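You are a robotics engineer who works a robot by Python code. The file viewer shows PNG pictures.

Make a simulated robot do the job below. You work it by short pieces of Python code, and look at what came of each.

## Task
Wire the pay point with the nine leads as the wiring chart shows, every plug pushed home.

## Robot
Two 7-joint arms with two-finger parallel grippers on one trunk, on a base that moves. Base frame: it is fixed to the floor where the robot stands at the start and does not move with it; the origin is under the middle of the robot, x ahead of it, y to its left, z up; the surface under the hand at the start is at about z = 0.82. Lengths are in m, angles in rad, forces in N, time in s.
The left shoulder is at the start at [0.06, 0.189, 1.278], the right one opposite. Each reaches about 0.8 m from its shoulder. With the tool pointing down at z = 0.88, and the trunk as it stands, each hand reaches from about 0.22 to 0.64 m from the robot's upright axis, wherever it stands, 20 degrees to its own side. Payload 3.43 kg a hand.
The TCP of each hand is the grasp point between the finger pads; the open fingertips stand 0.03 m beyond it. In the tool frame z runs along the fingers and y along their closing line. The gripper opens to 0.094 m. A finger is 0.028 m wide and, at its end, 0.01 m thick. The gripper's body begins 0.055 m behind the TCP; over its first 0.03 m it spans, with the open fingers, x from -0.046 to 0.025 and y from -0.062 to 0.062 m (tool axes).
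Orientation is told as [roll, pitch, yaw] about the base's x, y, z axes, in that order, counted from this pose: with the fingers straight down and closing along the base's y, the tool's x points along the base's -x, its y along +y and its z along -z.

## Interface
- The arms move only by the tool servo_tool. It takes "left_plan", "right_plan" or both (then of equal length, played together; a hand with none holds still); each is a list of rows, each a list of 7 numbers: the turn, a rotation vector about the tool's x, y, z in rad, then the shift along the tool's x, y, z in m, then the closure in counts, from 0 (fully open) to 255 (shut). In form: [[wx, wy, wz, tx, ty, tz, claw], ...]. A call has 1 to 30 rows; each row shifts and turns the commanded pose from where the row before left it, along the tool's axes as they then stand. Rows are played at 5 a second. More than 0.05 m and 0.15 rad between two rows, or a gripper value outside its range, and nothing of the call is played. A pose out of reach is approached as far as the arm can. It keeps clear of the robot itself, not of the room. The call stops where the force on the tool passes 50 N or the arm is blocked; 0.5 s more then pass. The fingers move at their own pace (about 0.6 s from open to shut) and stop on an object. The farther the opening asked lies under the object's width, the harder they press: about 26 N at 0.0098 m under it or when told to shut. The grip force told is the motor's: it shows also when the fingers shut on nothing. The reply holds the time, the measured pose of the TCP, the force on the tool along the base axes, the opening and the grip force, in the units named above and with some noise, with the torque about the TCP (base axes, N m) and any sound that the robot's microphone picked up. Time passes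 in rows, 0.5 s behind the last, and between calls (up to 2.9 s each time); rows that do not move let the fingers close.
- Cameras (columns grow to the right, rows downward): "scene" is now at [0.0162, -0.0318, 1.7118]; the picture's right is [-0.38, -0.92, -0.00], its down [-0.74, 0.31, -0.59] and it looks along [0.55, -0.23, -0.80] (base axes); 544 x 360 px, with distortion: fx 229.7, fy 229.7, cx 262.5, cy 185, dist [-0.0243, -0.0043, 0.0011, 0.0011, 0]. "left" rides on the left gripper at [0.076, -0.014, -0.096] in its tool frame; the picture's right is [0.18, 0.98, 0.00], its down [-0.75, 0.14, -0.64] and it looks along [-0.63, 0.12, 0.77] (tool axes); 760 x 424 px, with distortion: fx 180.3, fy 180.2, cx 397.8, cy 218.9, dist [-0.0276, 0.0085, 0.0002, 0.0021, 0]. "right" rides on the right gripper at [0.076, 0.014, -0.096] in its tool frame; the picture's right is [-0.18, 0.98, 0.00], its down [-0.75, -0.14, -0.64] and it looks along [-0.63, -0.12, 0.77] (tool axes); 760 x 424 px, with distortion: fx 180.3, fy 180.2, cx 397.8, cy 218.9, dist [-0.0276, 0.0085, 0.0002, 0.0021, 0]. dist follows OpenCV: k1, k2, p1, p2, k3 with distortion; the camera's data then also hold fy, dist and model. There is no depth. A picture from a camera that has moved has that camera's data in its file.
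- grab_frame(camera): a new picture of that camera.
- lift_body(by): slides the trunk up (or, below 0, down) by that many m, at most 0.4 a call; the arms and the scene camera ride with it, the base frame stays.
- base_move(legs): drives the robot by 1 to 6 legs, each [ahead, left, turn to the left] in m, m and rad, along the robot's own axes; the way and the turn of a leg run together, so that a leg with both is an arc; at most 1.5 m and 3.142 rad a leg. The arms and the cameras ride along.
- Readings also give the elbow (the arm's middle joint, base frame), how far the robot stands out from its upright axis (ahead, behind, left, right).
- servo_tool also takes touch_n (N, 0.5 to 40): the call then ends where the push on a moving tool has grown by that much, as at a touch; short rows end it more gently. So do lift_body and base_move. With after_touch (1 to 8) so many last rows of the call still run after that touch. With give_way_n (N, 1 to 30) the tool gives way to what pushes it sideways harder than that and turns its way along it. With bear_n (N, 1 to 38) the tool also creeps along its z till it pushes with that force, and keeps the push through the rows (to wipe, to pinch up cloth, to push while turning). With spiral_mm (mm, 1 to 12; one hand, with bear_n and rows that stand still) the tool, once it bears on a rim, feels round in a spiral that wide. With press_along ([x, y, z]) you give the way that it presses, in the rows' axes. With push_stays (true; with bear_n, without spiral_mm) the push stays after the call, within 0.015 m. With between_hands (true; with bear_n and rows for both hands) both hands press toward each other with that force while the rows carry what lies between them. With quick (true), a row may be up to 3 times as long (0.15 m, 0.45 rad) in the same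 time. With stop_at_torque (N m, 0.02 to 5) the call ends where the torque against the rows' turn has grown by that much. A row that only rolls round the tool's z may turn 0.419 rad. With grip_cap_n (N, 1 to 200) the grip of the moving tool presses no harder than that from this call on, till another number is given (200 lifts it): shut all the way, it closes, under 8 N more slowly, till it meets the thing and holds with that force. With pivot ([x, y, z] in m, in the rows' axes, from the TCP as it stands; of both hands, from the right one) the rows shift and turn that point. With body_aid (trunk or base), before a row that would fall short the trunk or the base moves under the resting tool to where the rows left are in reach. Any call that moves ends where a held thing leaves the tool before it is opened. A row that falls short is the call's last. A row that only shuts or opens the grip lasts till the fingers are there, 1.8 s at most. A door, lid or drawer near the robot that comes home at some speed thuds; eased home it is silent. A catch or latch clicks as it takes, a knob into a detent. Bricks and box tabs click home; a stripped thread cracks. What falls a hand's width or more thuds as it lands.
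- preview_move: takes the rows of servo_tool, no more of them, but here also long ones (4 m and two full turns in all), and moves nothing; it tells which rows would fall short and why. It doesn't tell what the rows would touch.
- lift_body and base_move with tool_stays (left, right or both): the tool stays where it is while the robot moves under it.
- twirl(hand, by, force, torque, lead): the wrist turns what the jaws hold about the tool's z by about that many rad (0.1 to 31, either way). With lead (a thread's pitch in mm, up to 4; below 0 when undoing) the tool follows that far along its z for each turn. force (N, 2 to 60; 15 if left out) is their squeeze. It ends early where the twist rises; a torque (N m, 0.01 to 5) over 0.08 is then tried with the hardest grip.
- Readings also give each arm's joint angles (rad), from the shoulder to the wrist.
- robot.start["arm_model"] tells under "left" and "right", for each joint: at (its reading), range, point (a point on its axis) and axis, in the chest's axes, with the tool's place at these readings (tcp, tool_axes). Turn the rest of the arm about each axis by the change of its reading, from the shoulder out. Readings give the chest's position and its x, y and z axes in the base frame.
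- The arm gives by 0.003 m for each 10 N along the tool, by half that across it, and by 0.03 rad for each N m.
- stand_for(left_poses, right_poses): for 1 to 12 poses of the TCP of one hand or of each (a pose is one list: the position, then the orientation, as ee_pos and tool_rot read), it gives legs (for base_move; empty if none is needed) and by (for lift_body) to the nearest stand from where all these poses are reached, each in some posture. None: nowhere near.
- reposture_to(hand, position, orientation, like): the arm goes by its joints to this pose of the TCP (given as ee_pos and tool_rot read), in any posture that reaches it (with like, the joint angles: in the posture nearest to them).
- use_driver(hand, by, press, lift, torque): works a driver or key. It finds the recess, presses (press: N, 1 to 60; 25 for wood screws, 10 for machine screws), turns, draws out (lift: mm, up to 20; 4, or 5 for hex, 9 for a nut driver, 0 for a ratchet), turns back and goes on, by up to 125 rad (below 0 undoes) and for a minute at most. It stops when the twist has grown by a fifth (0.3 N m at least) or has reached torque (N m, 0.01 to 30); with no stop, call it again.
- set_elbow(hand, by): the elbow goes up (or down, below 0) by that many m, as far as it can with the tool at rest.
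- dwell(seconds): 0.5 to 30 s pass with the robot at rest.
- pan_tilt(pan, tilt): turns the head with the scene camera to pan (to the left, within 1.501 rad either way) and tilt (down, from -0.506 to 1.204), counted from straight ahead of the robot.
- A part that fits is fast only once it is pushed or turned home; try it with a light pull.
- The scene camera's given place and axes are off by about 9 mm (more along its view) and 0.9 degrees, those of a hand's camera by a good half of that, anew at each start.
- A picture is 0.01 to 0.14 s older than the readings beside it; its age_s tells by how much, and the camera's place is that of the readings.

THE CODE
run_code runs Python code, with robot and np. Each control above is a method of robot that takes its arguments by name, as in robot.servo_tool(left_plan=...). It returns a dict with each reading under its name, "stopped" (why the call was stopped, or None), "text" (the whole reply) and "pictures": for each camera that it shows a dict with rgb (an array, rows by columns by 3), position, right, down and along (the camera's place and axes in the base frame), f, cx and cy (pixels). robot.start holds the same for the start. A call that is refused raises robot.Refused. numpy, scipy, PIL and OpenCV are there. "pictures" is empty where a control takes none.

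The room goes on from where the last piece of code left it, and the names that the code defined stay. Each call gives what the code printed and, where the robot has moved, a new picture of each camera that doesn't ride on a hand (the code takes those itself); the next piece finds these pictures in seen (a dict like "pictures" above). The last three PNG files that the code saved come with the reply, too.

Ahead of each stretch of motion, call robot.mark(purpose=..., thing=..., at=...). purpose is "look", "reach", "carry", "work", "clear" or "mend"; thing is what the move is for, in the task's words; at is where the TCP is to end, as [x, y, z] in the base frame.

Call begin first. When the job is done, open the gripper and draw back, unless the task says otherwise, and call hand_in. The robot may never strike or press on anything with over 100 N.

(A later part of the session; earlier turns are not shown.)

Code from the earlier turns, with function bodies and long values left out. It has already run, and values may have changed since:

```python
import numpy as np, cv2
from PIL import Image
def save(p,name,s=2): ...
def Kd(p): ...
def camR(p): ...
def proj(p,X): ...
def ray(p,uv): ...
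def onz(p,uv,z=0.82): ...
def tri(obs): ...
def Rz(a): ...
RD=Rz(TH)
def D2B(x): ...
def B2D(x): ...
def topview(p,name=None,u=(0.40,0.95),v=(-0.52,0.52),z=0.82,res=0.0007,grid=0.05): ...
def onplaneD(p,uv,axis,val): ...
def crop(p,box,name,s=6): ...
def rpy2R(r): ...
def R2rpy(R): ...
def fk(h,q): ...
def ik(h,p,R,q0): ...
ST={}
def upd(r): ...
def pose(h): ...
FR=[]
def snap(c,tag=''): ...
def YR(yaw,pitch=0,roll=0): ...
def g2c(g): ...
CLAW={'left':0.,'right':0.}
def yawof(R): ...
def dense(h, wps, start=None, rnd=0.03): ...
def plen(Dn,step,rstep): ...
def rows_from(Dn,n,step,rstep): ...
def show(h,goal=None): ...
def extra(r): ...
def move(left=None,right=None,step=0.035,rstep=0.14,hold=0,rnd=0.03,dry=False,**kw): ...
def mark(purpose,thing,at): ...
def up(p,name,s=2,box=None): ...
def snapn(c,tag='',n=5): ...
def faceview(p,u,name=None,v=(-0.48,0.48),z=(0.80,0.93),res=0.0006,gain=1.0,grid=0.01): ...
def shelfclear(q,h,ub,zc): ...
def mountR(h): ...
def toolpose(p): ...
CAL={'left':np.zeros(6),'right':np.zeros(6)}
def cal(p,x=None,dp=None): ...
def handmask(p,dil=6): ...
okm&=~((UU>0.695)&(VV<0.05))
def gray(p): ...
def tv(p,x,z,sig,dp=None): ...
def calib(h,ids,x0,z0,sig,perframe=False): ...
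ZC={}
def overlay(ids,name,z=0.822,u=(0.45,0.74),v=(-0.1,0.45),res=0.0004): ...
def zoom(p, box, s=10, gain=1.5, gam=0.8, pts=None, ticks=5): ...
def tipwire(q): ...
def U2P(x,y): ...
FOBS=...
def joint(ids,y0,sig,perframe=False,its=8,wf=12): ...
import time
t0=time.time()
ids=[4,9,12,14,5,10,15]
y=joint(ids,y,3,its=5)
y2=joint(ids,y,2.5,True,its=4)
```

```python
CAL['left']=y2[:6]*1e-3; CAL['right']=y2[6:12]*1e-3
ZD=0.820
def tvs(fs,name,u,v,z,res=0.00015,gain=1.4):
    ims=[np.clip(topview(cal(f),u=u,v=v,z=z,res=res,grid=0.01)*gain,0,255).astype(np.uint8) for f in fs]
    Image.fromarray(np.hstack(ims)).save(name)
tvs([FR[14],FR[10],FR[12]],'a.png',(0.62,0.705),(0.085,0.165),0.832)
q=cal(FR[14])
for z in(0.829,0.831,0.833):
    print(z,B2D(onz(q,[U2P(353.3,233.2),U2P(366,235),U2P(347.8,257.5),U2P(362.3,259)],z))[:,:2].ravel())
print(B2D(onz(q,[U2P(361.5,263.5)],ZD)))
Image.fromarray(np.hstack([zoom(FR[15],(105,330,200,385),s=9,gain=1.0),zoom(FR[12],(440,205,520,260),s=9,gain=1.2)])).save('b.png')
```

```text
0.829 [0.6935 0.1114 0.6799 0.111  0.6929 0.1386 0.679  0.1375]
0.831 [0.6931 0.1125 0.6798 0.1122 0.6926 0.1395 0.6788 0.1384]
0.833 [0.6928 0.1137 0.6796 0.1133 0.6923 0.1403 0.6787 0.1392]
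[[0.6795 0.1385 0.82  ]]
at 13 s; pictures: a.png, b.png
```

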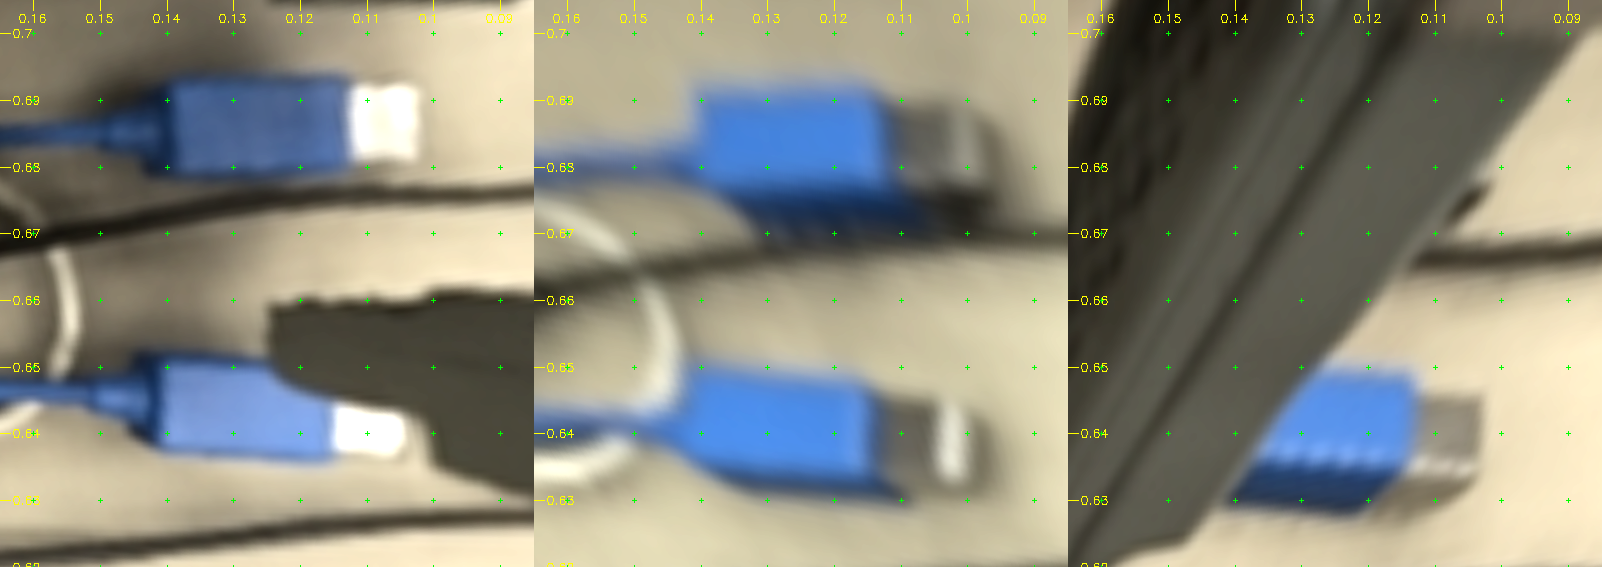

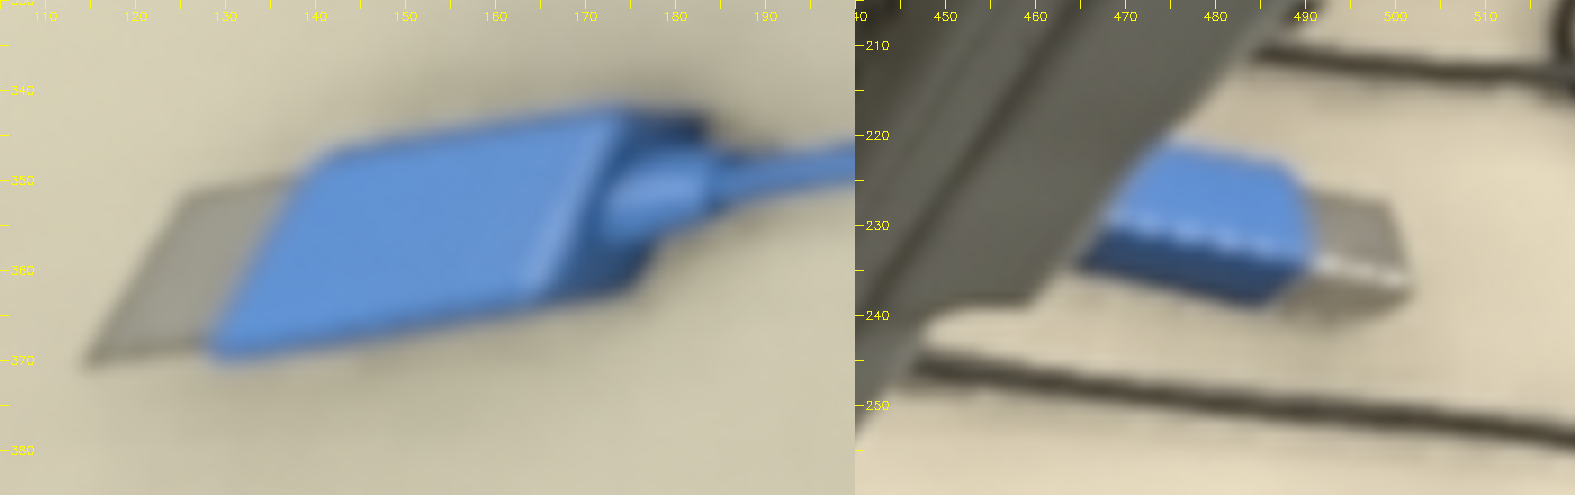

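```python
def look(h,tag='',n=4):
    p=snapn(h,tag,n); t,R=toolpose(p); ST[h+'_ee_pos']=t; ST[h+'_tool_rot']=R2rpy(R); return cal(p)
DIM={'blue':dict(L=.028,W=.0145,H=.011,l=.012,w=.0116,h=.008)}
def boxlines(x0,x1,w,h):
    a,b=w/2,h/2
    return [[[x0,-a,b],[x1,-a,b],[x1,a,b],[x0,a,b],[x0,-a,b],[x0,-a,-b],[x0,a,-b],[x0,a,b]],[[x0,-a,-b],[x1,-a,-b],[x1,-a,b]],[[x0,a,-b],[x1,a,-b],[x1,a,b]]]
def plugwire(kind,c,R,col=(255,0,255)):
    # c: body centre, R: plug axes (x to the tip, z up), both in the base frame
    d=DIM[kind]; Ls=boxlines(-d['L']/2,d['L']/2,d['W'],d['H'])+boxlines(d['L']/2,d['L']/2+d['l'],d['w'],d['h'])
    return [(np.array(l)@R.T+c,col) for l in Ls]
def deskplug(kind,u,v,yaw): return plugwire(kind,D2B([u,v,ZD+DIM[kind]['H']/2]),RD@Rz(yaw))
q=look('left','b1far_hover')
mark('reach','the far plug of the blue lead',[0.686,0.131,0.8543])
r=move([([0.6859,0.131,0.875],YR(-1.545),g2c(0.027)),([0.6859,0.131,0.8543],None,None)],step=0.012,rnd=0.008,touch_n=4)
q=look('left','b1far_down'); show('left')
Image.fromarray(np.hstack([zoom(q,(320,185,410,285),s=8,gain=1.5),zoom(q,(320,185,410,285),s=8,gain=1.5,pts=tipwire(q)+deskplug('blue',0.6861,0.126,-1.545))])).save('a.png')
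```

```text
>> None | left joints allow a turn about the tool's z of: [1.571, -4.363]
left: p=[0.6854 0.1306 0.8537] rpy=[-0.001  0.001 -1.543] F=[ 0.7  0.2 -0.2] M=[ 0.    0.   -0.01] gap=0.0269 gf=0.1 err_mm=[-0.5 -0.4 -0.6]
left: p=[0.6851 0.1302 0.8553] rpy=[ 0.0021  0.0012 -1.5442] F=[ 0.7  0.2 -0.2] M=[ 0.    0.   -0.01] gap=0.0269 gf=0.1
at 16 s; pictures: scene, a.png
```

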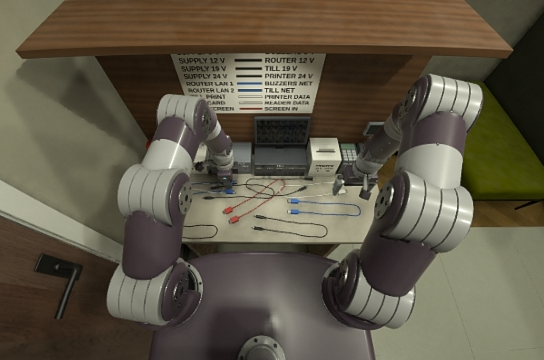

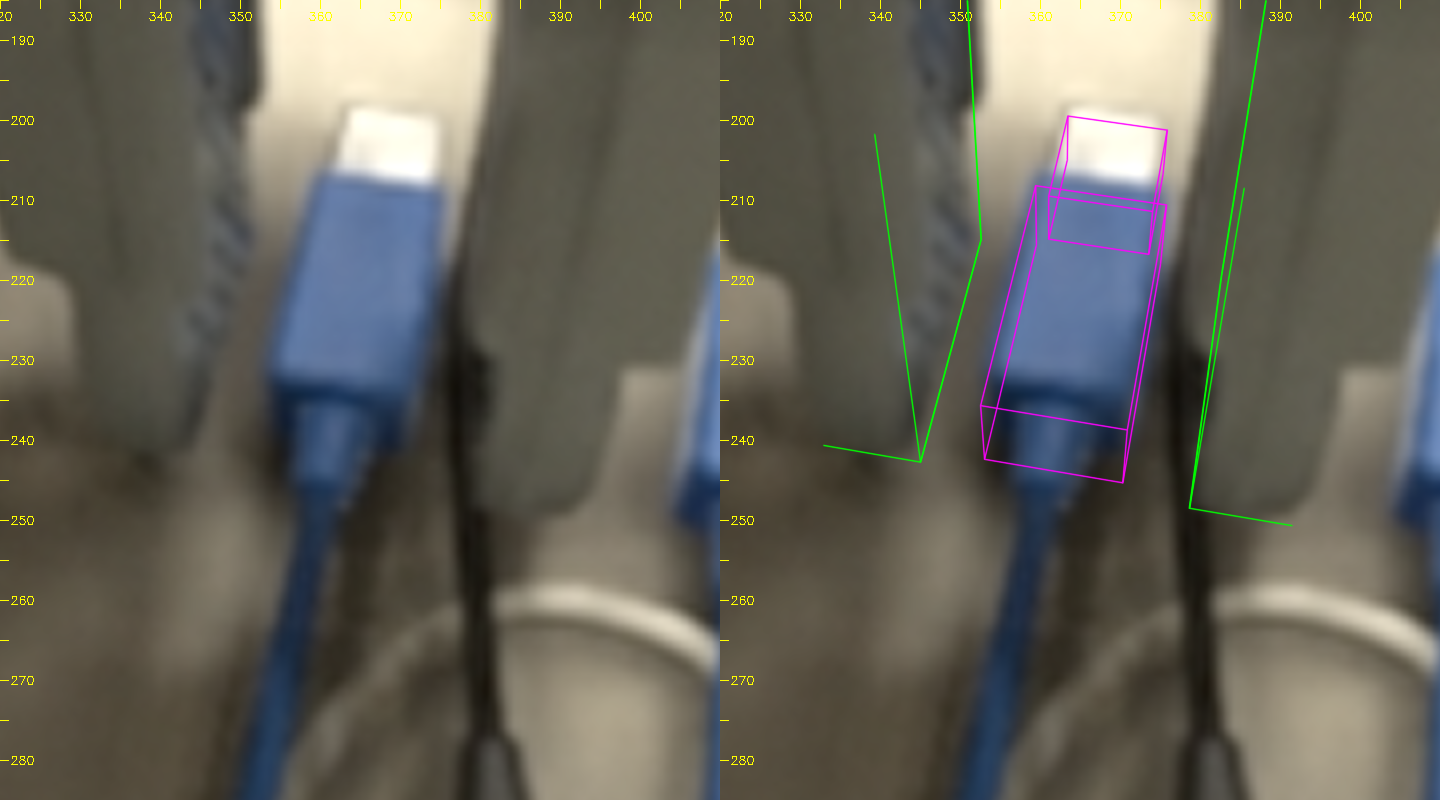

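```python
def grip(h,c):
    r=upd(robot.servo_tool(**{h+'_plan':[[0,0,0,0,0,0,c]]})); CLAW[h]=c; extra(r); show(h); return r
grip('left',255)
q=look('left','b1far_grip'); show('left')
Image.fromarray(zoom(q,(320,185,410,285),s=8,gain=1.5)).save('a.png')
Image.fromarray(np.vstack([faceview(cal(FR[9]),0.734,v=(0.04,0.35),z=(0.81,0.91),res=0.00022,gain=1.4),faceview(cal(FR[10]),0.734,v=(0.04,0.35),z=(0.81,0.91),res=0.00022,gain=1.4)])).save('b.png')
```

```text
>> None | left joints allow a turn about the tool's z of: [1.571, -4.363]
left: p=[0.6852 0.13   0.854 ] rpy=[-0.001  0.003 -1.543] F=[-0.7 -0.6 -0.5] M=[0.01 0.03 0.02] gap=0.0139 gf=26.0
left: p=[0.685  0.1297 0.8556] rpy=[ 0.0009  0.002  -1.5442] F=[-0.7 -0.6 -0.5] M=[0.01 0.03 0.02] gap=0.0139 gf=26.0
at 16 s; pictures: scene, a.png, b.png
```

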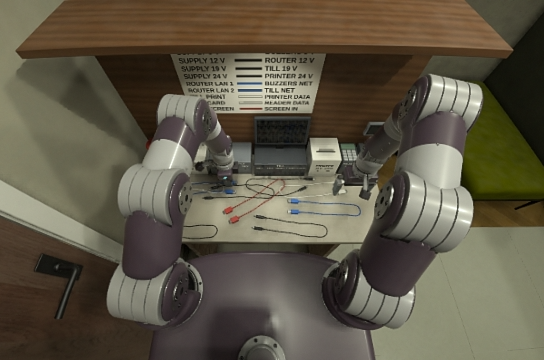

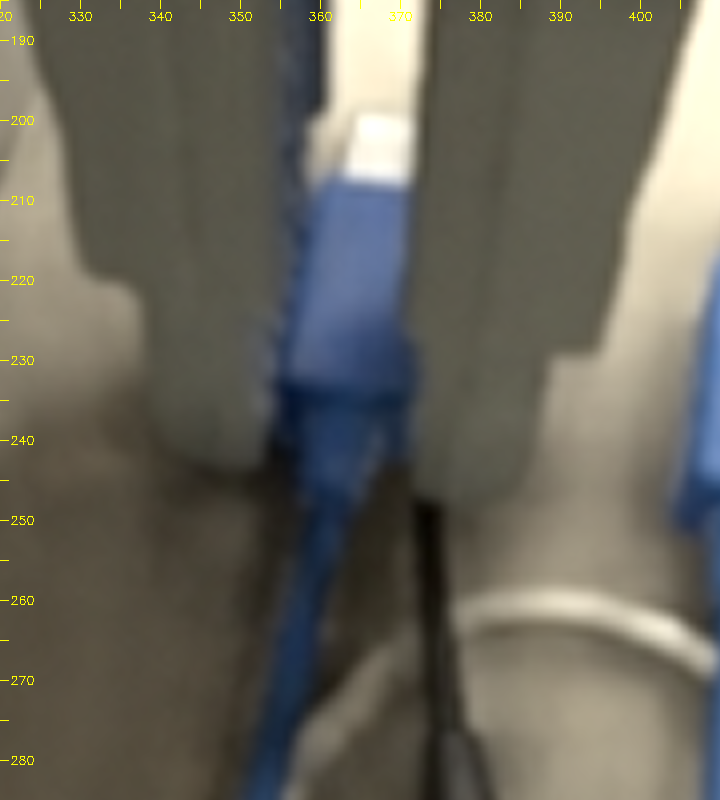

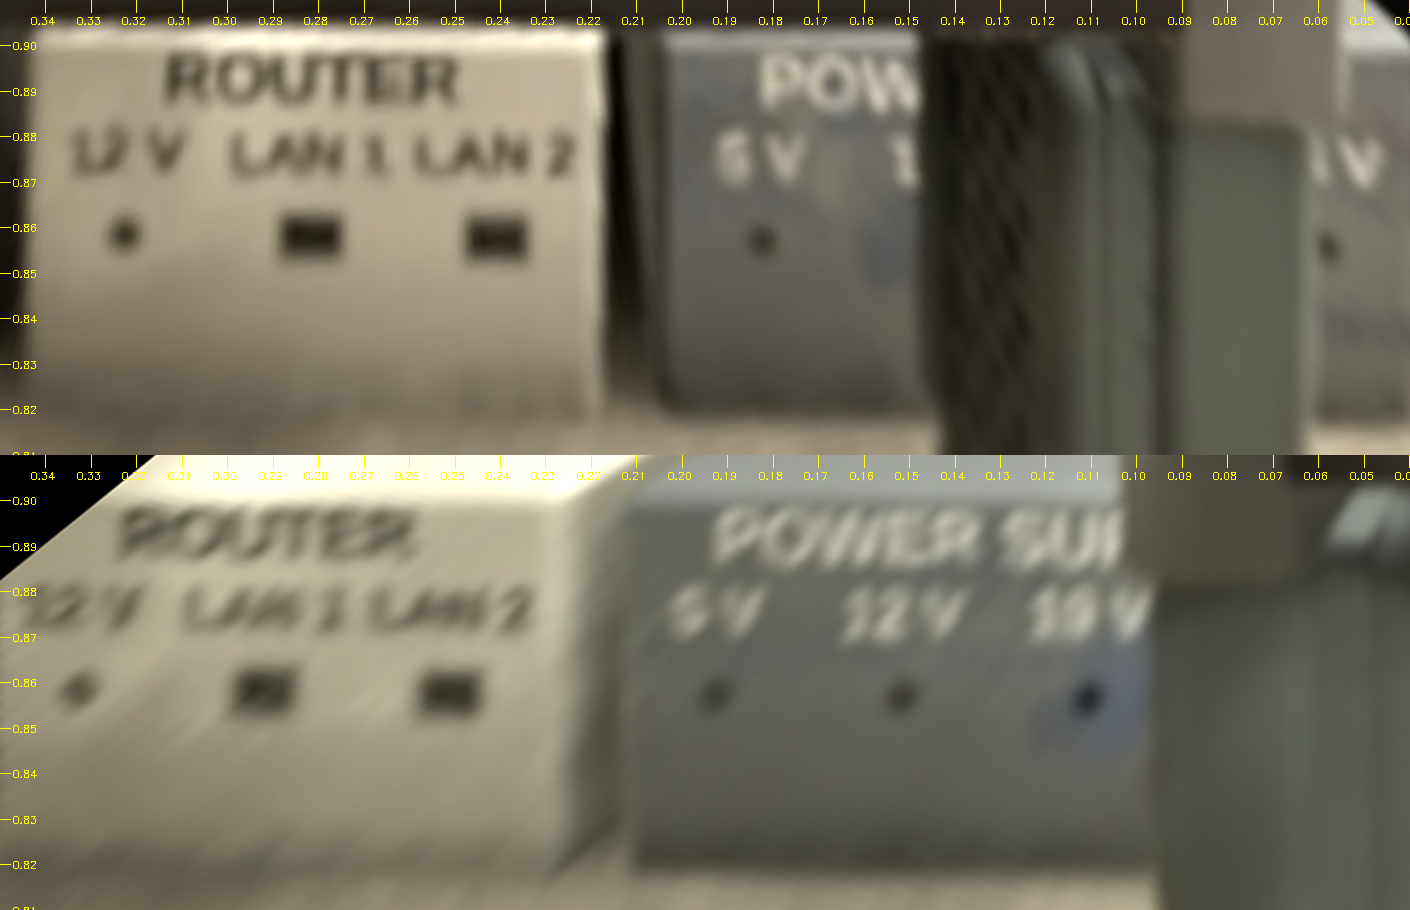

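```python
print([(p['id'],p['cam'],p['tag']) for p in FR[12:]])
def blob(q,u,v,z,rv=0.007,rz=0.007,dark=True):
    # centroid of a dark hole in the face view; returns pixel and face coords
    res=0.0002
    for it in range(3):
        zs=np.arange(z+rz,z-rz-1e-9,-res); vs_=np.arange(v+rv,v-rv-1e-9,-res); V,Z=np.meshgrid(vs_,zs)
        uv=proj(q,D2B(np.stack([np.full_like(V,u),V,Z],-1))).astype(np.float32)
        g=cv2.remap(q.get('f32',q['rgb'].astype(np.float32)).mean(2),uv[...,0],uv[...,1],cv2.INTER_CUBIC)
        b=np.ones_like(g,bool); b[4:-4,4:-4]=False
        A=np.stack([np.ones_like(V),V-v,Z-z],-1); co=np.linalg.lstsq(A[b],g[b],rcond=None)[0]
        d=A@co-g; w=np.clip(d-0.4*d.max(),0,0.35*d.max()); v=(V*w).sum()/w.sum(); z=(Z*w).sum()/w.sum()
    return proj(q,D2B([u,v,z])),v,z
o5=[(cal(FR[9]),blob(cal(FR[9]),0.734,0.1825,0.857)[0]),(cal(FR[10]),blob(cal(FR[10]),0.734,0.1925,0.857)[0]),(cal(FR[14]),U2P(551.5/2-.25,583/2-.25))]
for sel in([0,1],[0,2],[1,2],[0,1,2]):
    X,e=tri([o5[k] for k in sel]); print(sel,B2D(X),e)
o12=[(cal(FR[10]),blob(cal(FR[10]),0.734,0.1515,0.857)[0]),(cal(FR[14]),U2P(600/2-.25,481/2-.25))]
X,e=tri(o12); print(B2D(X),e)
Image.fromarray(np.vstack([faceview(cal(FR[i]),0.729,v=(0.04,0.30),z=(0.81,0.91),res=0.00025,gain=1.8) for i in(9,14,18)])).save('a.png')
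up(FR[18],'b.png')
```

```text
[(12, 'left', 'low2'), (13, 'right', 'low2'), (14, 'left', 'b1far_hover'), (15, 'right', 'park'), (16, 'left', 'b1far_hover'), (17, 'left', 'b1far_down'), (18, 'left', 'b1far_grip')]
[0, 1] [0.7268 0.1839 0.8643] [array([-0.,  0.]), array([-0., -0.])]
[0, 2] [0.7325 0.1837 0.8585] [array([0.6, 0.1]), array([-0.7,  1.4])]
[1, 2] [0.7294 0.1857 0.863 ] [array([-0.2,  0.6]), array([-1.1, -0.9])]
[0, 1, 2] [0.7286 0.1848 0.8633] [array([0.7, 0.5]), array([-0.5,  0.5]), array([-2.6,  0.5])]
[0.729  0.1458 0.8626] [array([-0.1,  0.4]), array([-0.6, -0.5])]
at 16 s; pictures: a.png, b.png
```

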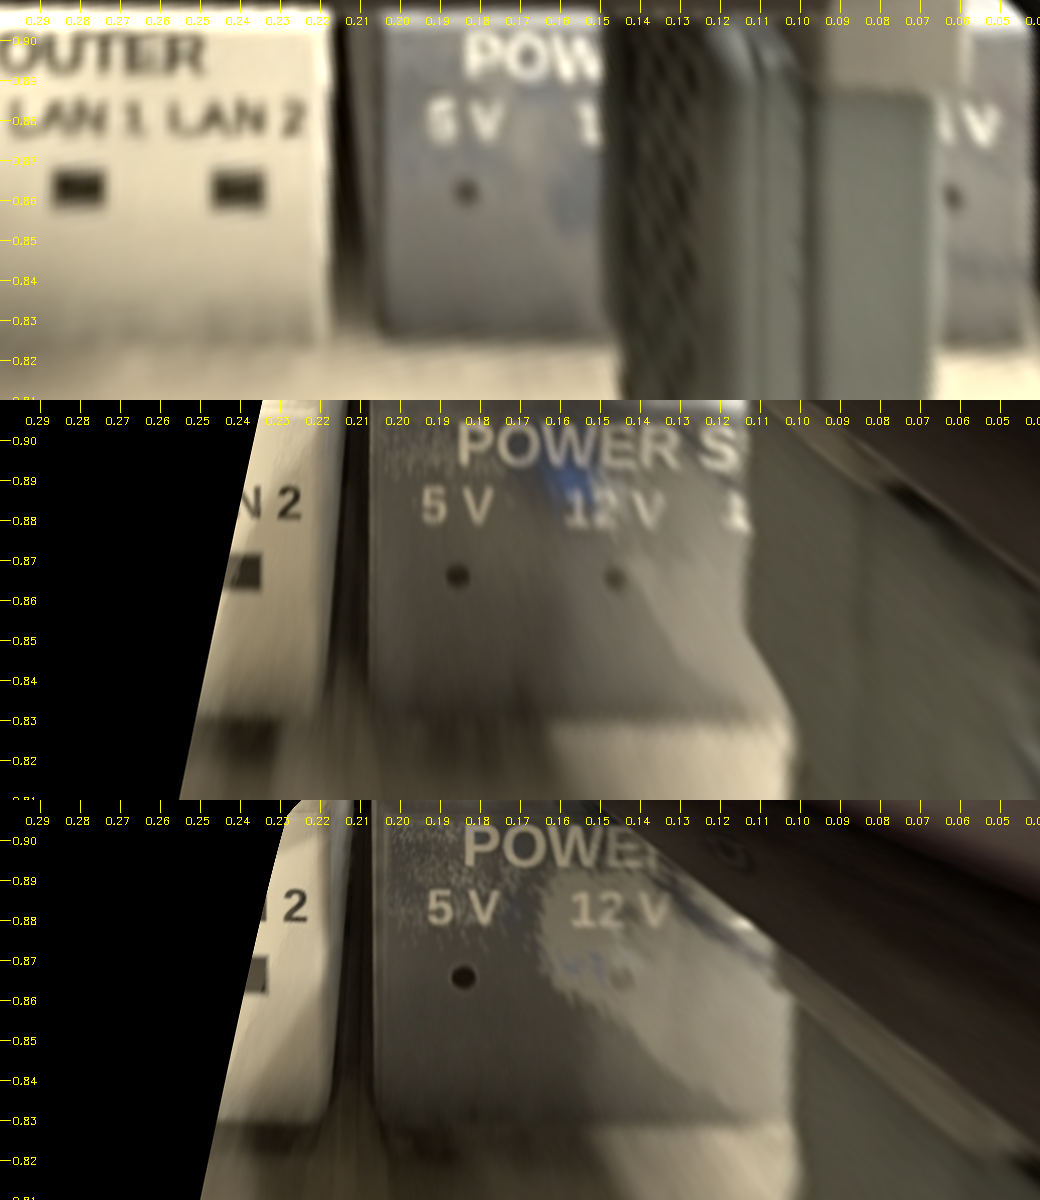

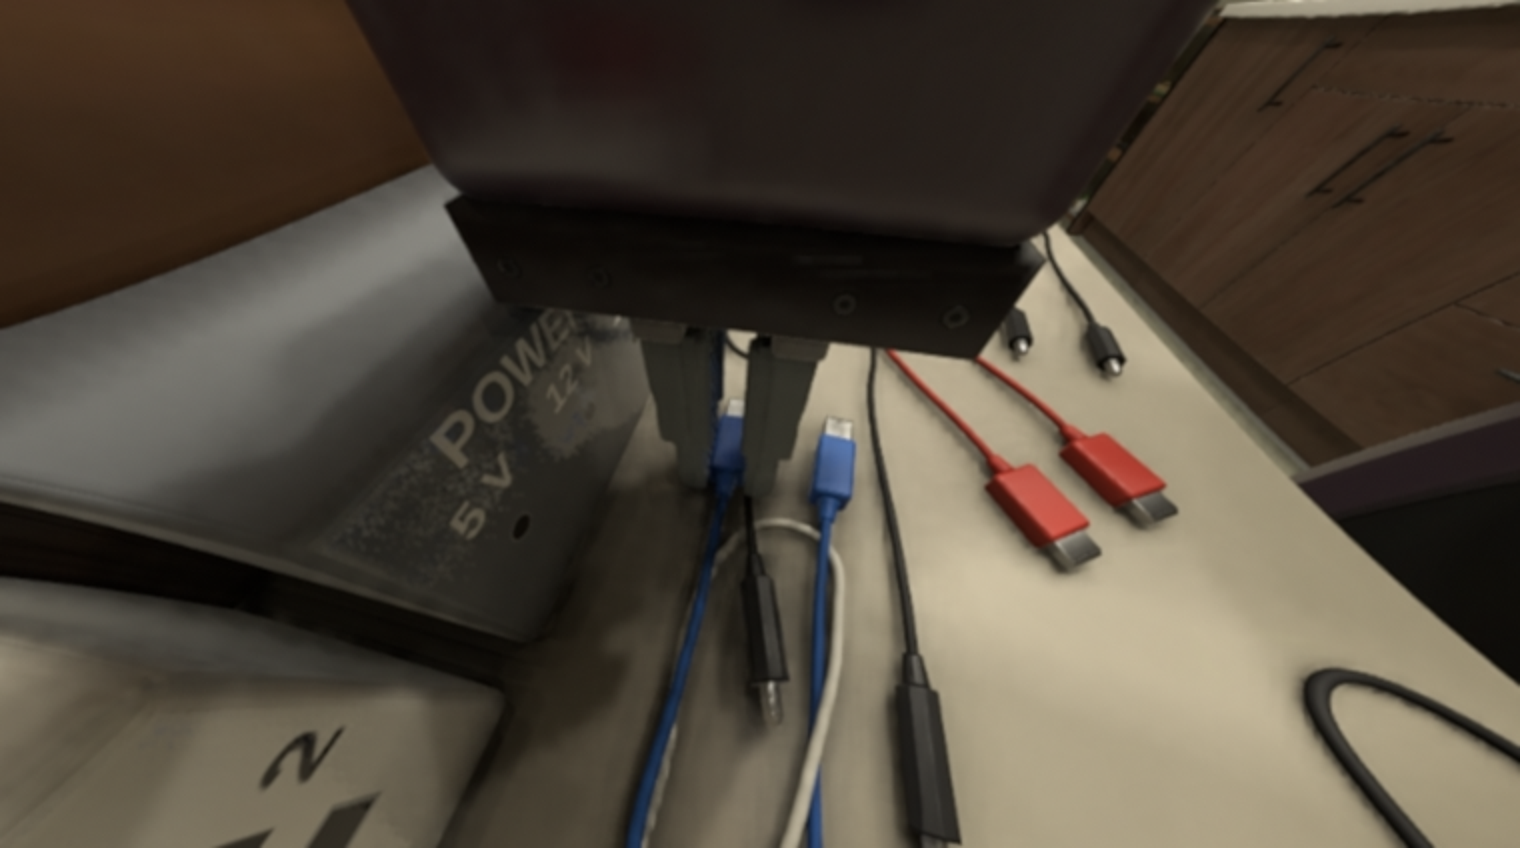

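```python
p,R=pose('left')
mark('carry','blue lead to ROUTER LAN 2',[0.685,0.2408,0.889])
r=move([(p+[-0.003,0.003,0.04],R,255),([0.655,0.215,0.897],YR(-0.35),255),([0.665,0.2408,0.889],YR(0),255),([0.685,0.2408,0.889],YR(0),255)],step=0.025,rnd=0.02)
q=look('left','lan2_standoff'); show('left')
up(q,'a.png'); Image.fromarray(zoom(q,(300,150,440,260),s=8,gain=1.2)).save('b.png')
topview(snap('scene'),'c.png')
```

```text
>> None | left joints allow a turn about the tool's z of: [2.793, -3.142]
left: p=[0.6874 0.2428 0.8861] rpy=[-0.004  0.003  0.004] F=[ 0.2  0.1 -0.4] M=[-0.02  0.    0.  ] gap=0.0139 gf=26.2 err_mm=[ 2.4  2.  -2.9]
left: p=[0.6866 0.2421 0.8869] rpy=[-0.0014  0.0011  0.0044] F=[ 0.2  0.1 -0.4] M=[-0.02  0.    0.  ] gap=0.0139 gf=26.2
at 19 s; pictures: scene, a.png, b.png, c.png
```

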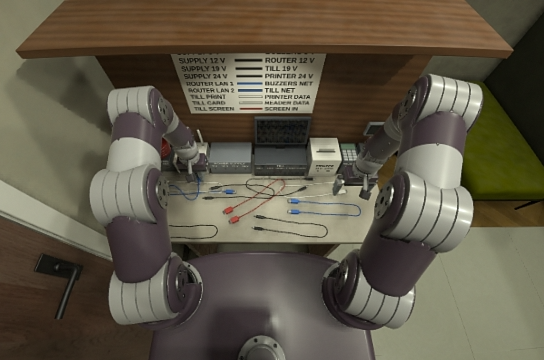

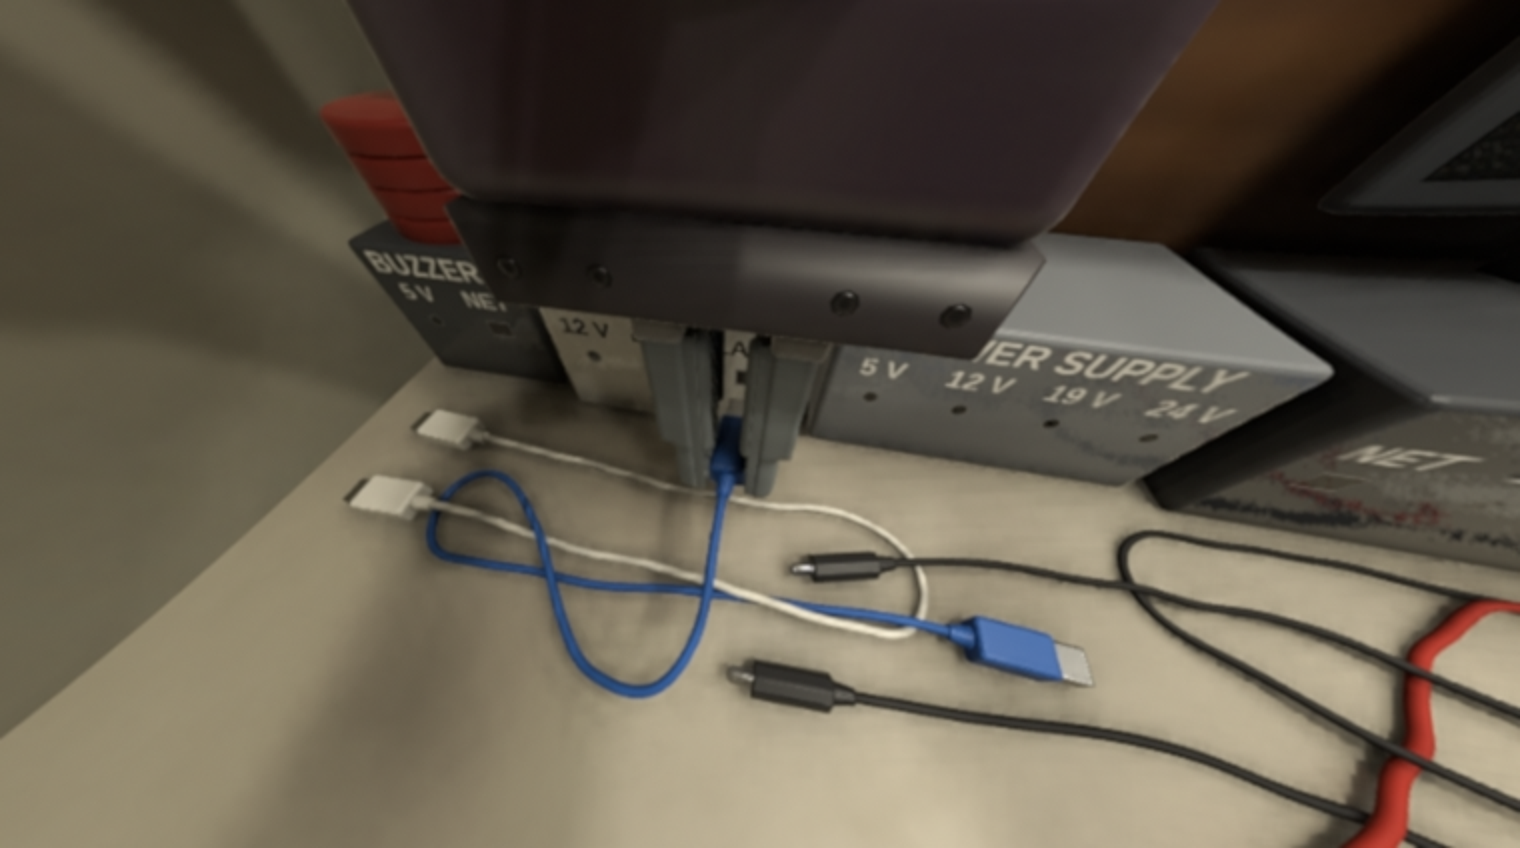

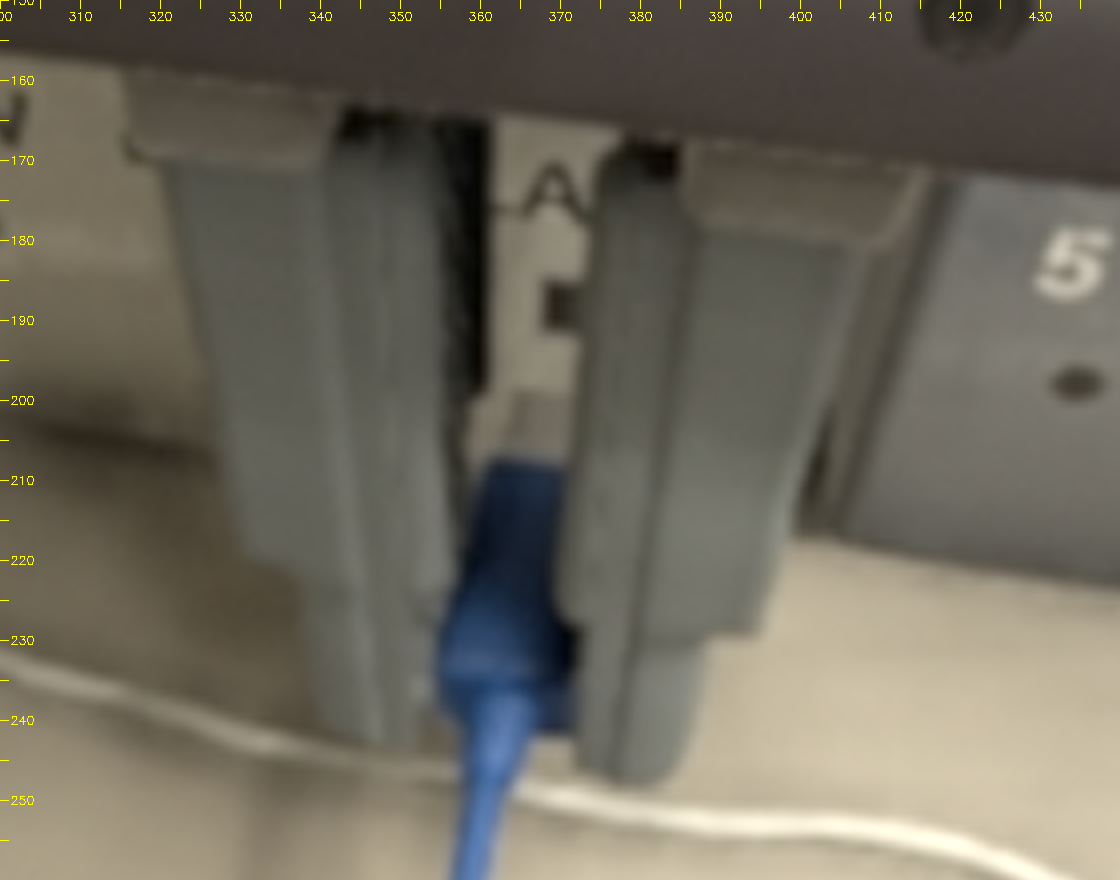

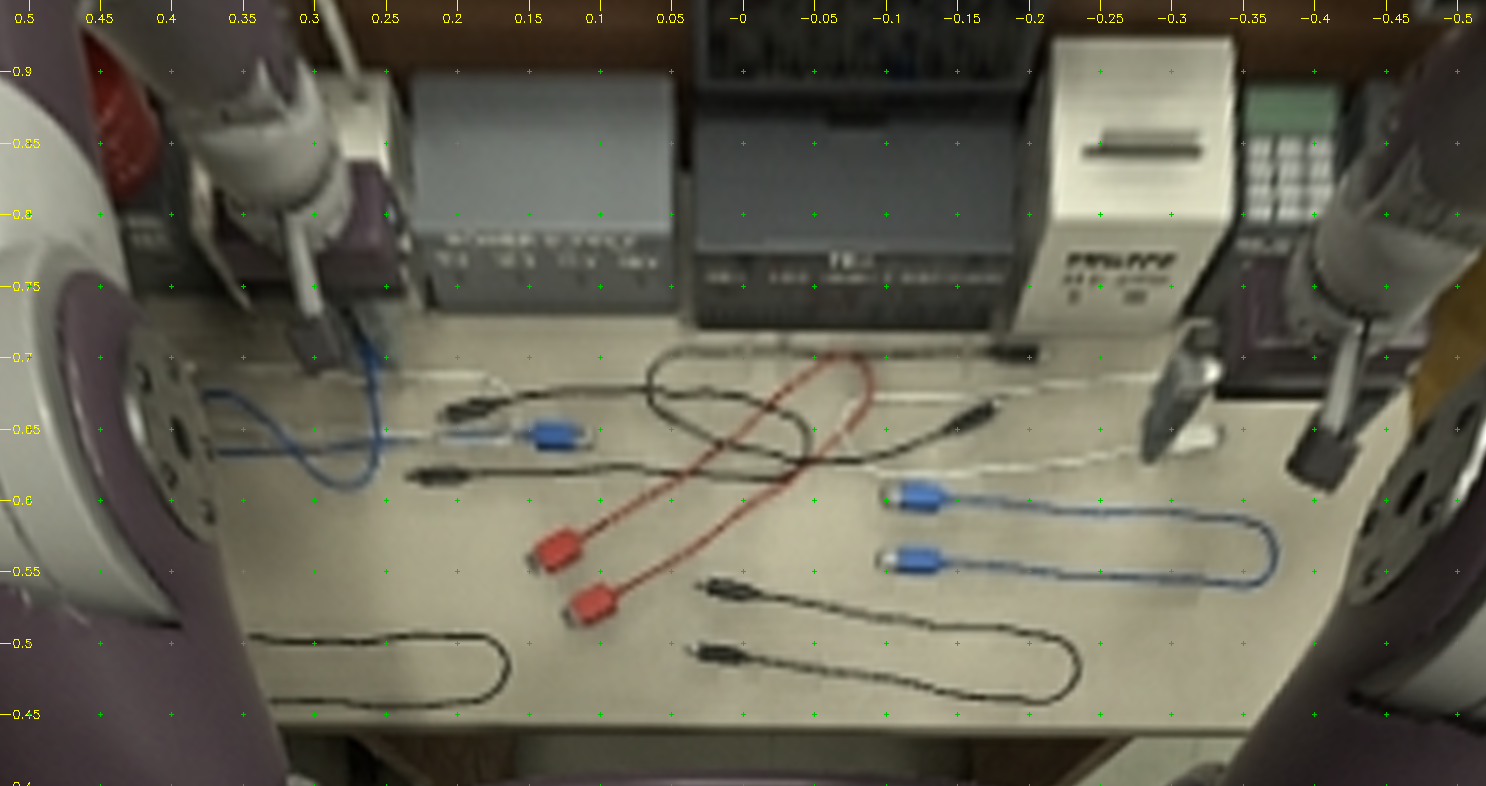

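```python
q19=q; print(q['id'],B2D(q['position']))
Image.fromarray(np.vstack([faceview(q,0.731,v=(0.02,0.45),z=(0.81,0.91),res=0.0003,gain=1.5)])).save('a.png')
q9=cal(FR[9])
for nm,v in(('r12',0.3215),('s5',0.183),('s24',0.061)):
    b1=blob(q,0.731,v,0.860); b2=blob(q9,0.731,v,0.860)
    X,e=tri([(q,b1[0]),(q9,b2[0])]); print(nm,np.round(b1[1:],4),np.round(b2[1:],4),B2D(X),e)
for v in(0.143,0.102): print(np.round(blob(q,0.731,v,0.860)[1:],4))
print(onplaneD(q,[U2P(368,185.2),U2P(367.7,191.2)],0,0.731))
```

```text
19 [0.6079 0.2303 0.9865]
r12 [0.3204 0.8634] [0.3213 0.8615] [0.7321 0.3215 0.8614] [array([ 0.1, -0.7]), array([-0. ,  0.4])]
s5 [0.1834 0.8615] [0.183 0.86 ] [0.7328 0.1826 0.859 ] [array([ 0.1, -0.6]), array([-0.1,  0.3])]
s24 [0.0624 0.8603] [0.0601 0.8585] [0.7335 0.0584 0.8569] [array([ 0.2, -0.7]), array([-0.1,  0.4])]
[0.1433 0.8612]
[0.103  0.8608]
[[0.731  0.247  0.8661]
 [0.731  0.247  0.8579]]
at 19 s; pictures: a.png
```

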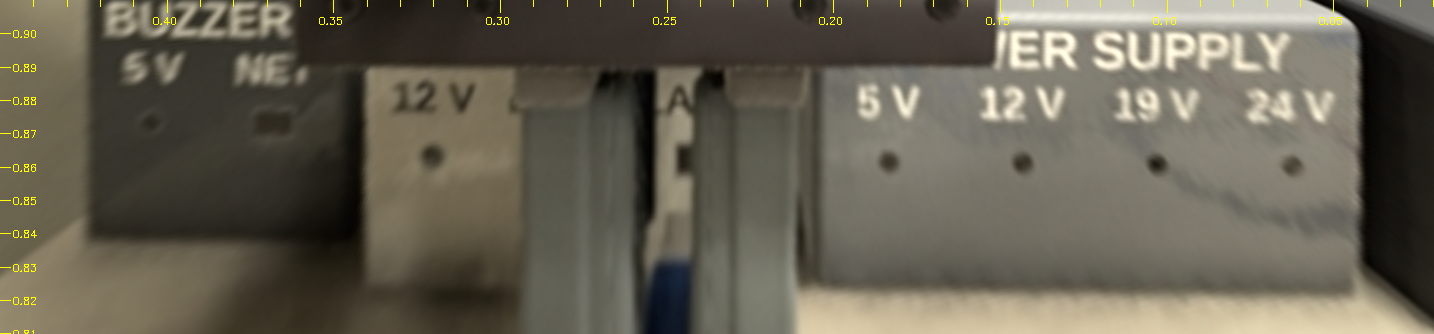

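```python
def intool(q,pts,zt):
    d=ray(q,[U2P(*a) for a in pts])@q['R']; o=q['R'].T@(q['position']-q['T']); t=(zt-o[2])/d[:,2]
    return o+d*t[:,None]
q18=cal(FR[18]); q17=cal(FR[17])
Image.fromarray(np.hstack([zoom(x,(350,180,385,250),s=14,gain=g,gam=1) for x,g in((q17,1.0),(q18,1.0),(q19,1.8))])).save('a.png')
for zt in(0.0253,0.0218):
    print(zt,intool(q18,[(364.6,198.8),(362.9,206.8)],zt).ravel(), intool(q17,[(363.8,198.3),(374.6,199.8)],zt).ravel())
    print('  body',intool(q18,[(360.5,207),(354.8,232.5)],zt-0.0015).ravel(),intool(q17,[(359.8,206.5),(375.3,208.5),(353.8,231.5),(372,234)],zt-0.0015).ravel())
```

```text
0.0253 [-0.0308  0.0056  0.0253 -0.0211  0.0054  0.0253] [-0.0312  0.0064  0.0253 -0.0313 -0.0037  0.0253]
  body [-0.0193  0.0073  0.0238  0.007   0.0068  0.0238] [-0.0197  0.008   0.0238 -0.02   -0.0058  0.0238  0.0063  0.0078  0.0238  0.0058 -0.0067  0.0238]
0.0218 [-0.0277  0.0051  0.0218 -0.0183  0.005   0.0218] [-0.0281  0.0059  0.0218 -0.0282 -0.0039  0.0218]
  body [-0.0165  0.0067  0.0203  0.009   0.0063  0.0203] [-0.0169  0.0074  0.0203 -0.0172 -0.0059  0.0203  0.0083  0.0072  0.0203  0.0079 -0.0068  0.0203]
at 19 s; pictures: a.png
```

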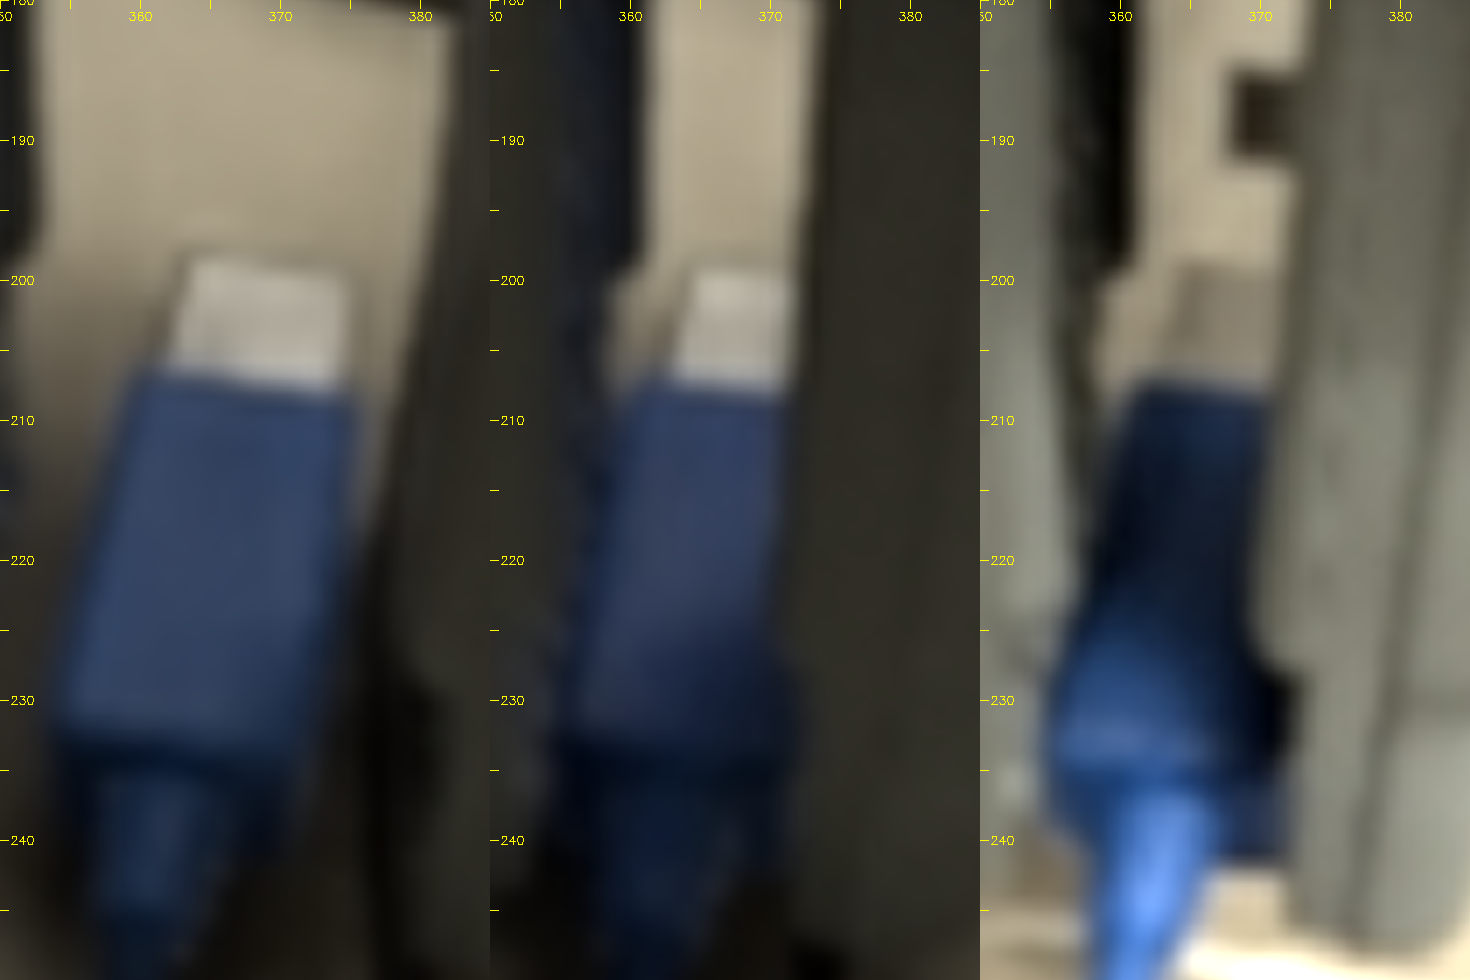

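```python
def rel(h,ds,claw=None,ws=None,**kw):
    # ds: list of shifts in desk axes (no turn unless ws)
    R=pose(h)[1]; c=CLAW[h] if claw is None else claw
    rows=[[*(map(float,R.T@np.array(ws[i])) if ws is not None and i<len(ws) else (0,0,0)),*map(float,R.T@np.array(d,float)),c] for i,d in enumerate(ds)]
    r=upd(robot.servo_tool(**{h+'_plan':rows},**kw)); CLAW[h]=c
    t=[l for l in r['text'].split('\n') if not l.startswith(('clock','left_','right_','trunk travel','robot x','stands out','chest ','head pan','left joints allow','right joints allow'))]
    if t or r['stopped']: print('  >>',r['stopped'],'|',' | '.join(t))
    show(h); return r
def extra(r):
    t=[l for l in r['text'].split('\n') if not l.startswith(('clock','left_','right_','trunk travel','robot x','stands out','chest ','head pan','left joints allow','right joints allow'))]
    if t or r['stopped']: print('  >>',r['stopped'],'|',' | '.join(t))
mark('work','blue plug into ROUTER LAN 2',[0.712,0.2405,0.8885])
p,R=pose('left'); d=np.array([0.696,0.2405,0.8885])-p
r=rel('left',[d/3]*3+[[0.001,0,0]]*16,touch_n=3)
q=look('left','lan2_touch'); show('left')
Image.fromarray(np.hstack([zoom(q,(345,175,390,250),s=12,gain=1.8,gam=1)])).save('a.png')
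```

```text
>> stopped in row 10 (left hand): the force on the tool changed by as much as was asked; the commanded pose now lies on the row's line, as far along as the tool got | stopped in row 10 (left hand): the force on the tool changed by as much as was asked; the commanded pose now lies on the row's line, as far along as the tool got
left: p=[0.7014 0.2385 0.8891] rpy=[-0.001 -0.004  0.003] F=[-0.7  1.3  2.4] M=[ 0.1  -0.1   0.07] gap=0.0139 gf=25.6
left: p=[0.6987 0.2401 0.8902] rpy=[-0.0012 -0.0033  0.0032] F=[-0.7  1.3  2.4] M=[ 0.1  -0.1   0.07] gap=0.0139 gf=25.6
at 22 s; pictures: scene, a.png
```

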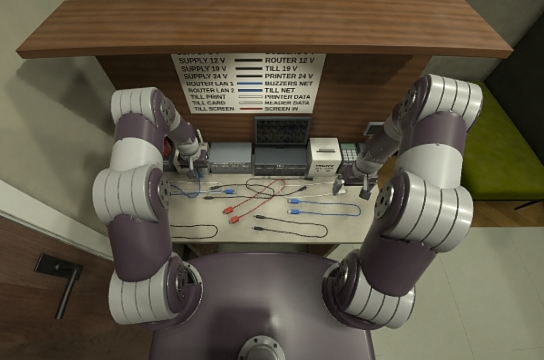

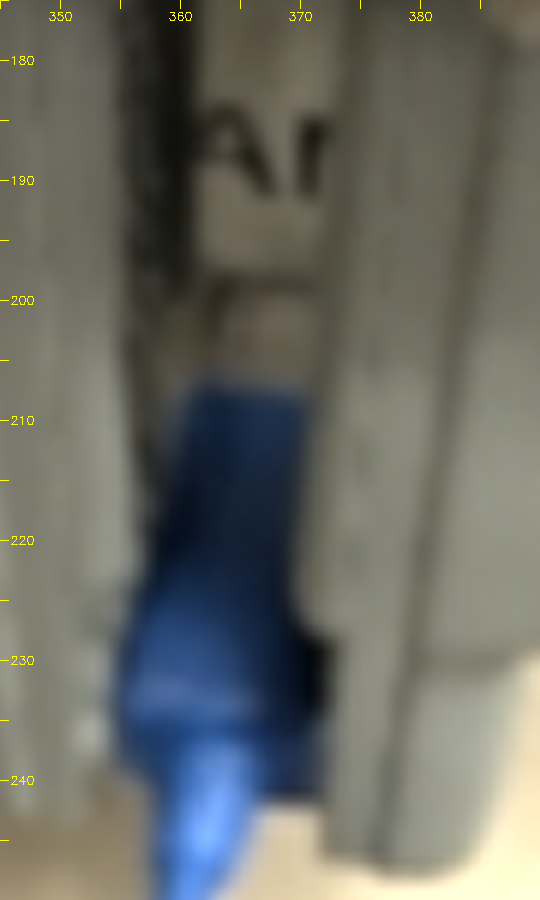

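```python
r=rel('left',[[0.0005,0.0009,0.0009]]+[[0.0015,0,0]]*10,touch_n=12)
q=look('left','lan2_push'); show('left')
Image.fromarray(np.hstack([zoom(q,(345,175,390,250),s=12,gain=1.8,gam=1)])).save('a.png')
```

```text
>> stopped in row 11 (left hand): the force on the tool changed by as much as was asked; the commanded pose now lies on the row's line, as far along as the tool got | heard: snap | stopped in row 11 (left hand): the force on the tool changed by as much as was asked; the commanded pose now lies on the row's line, as far along as the tool got
left: p=[0.7106 0.241  0.8897] rpy=[-0.004  0.004  0.   ] F=[ 3.  -1.5  0.6] M=[-0.04 -0.09 -0.02] gap=0.0139 gf=25.6
left: p=[0.7108 0.2395 0.8892] rpy=[-0.0027  0.0045 -0.0005] F=[ 3.  -1.5  0.6] M=[-0.04 -0.09 -0.02] gap=0.0139 gf=25.6
at 25 s; pictures: scene, a.png
```

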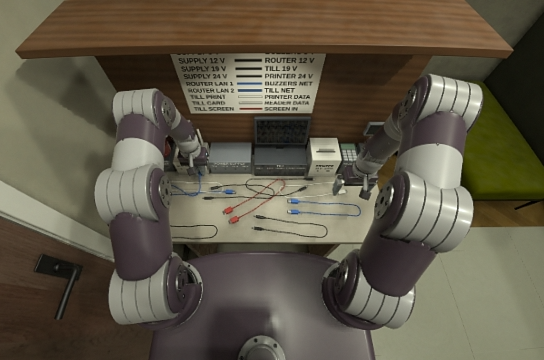

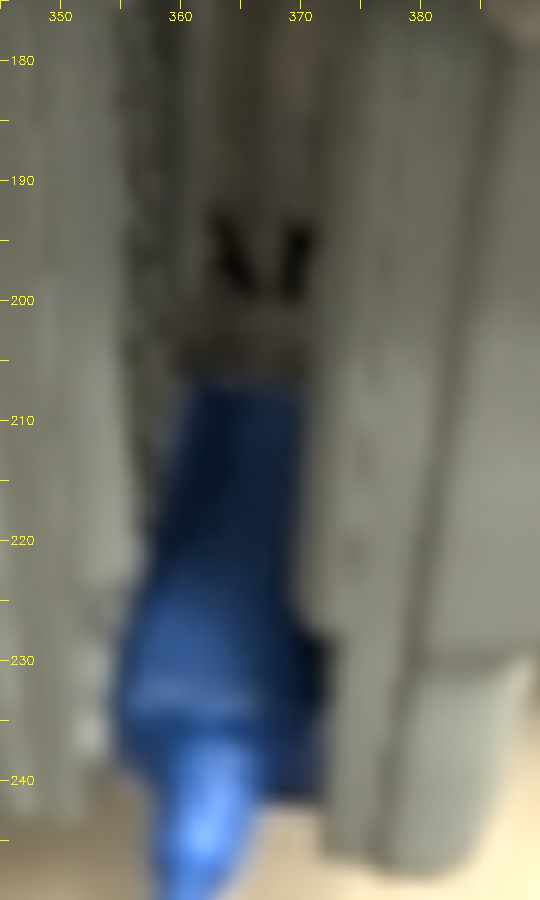

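```python
DIM['blue']=dict(L=.026,W=.015,H=.011,l=.011,w=.011,h=.008)
def blobplug(q,kind,u,v,yaw,name='a.png',m=0.035,gain=1.3,res=0.0001):
    # top view at the plug's top face with the model drawn in
    d=DIM[kind]; z=ZD+d['H']
    im=topview(q,u=(u-m,u+m),v=(v-m,v+m),z=z,res=res,grid=0); im=np.ascontiguousarray(np.clip(im*gain,0,255).astype(np.uint8)); im2=im.copy()
    for line,col in deskplug(kind,u,v,yaw):
        P_=B2D(onz(q,proj(q,line),z)); pts=np.stack([(v+m-P_[:,1])/res,(u+m-P_[:,0])/res],1)
        cv2.polylines(im2,[np.round(pts*16).astype(np.int32)],False,col,1,cv2.LINE_AA,4)
    o=np.hstack([im,im2])
    if name: Image.fromarray(o).save(name)
    return o
blobplug(q,'blue',0.644,0.127,-1.63)
up(q,'b.png')
```

```text
at 25 s; pictures: a.png, b.png
```

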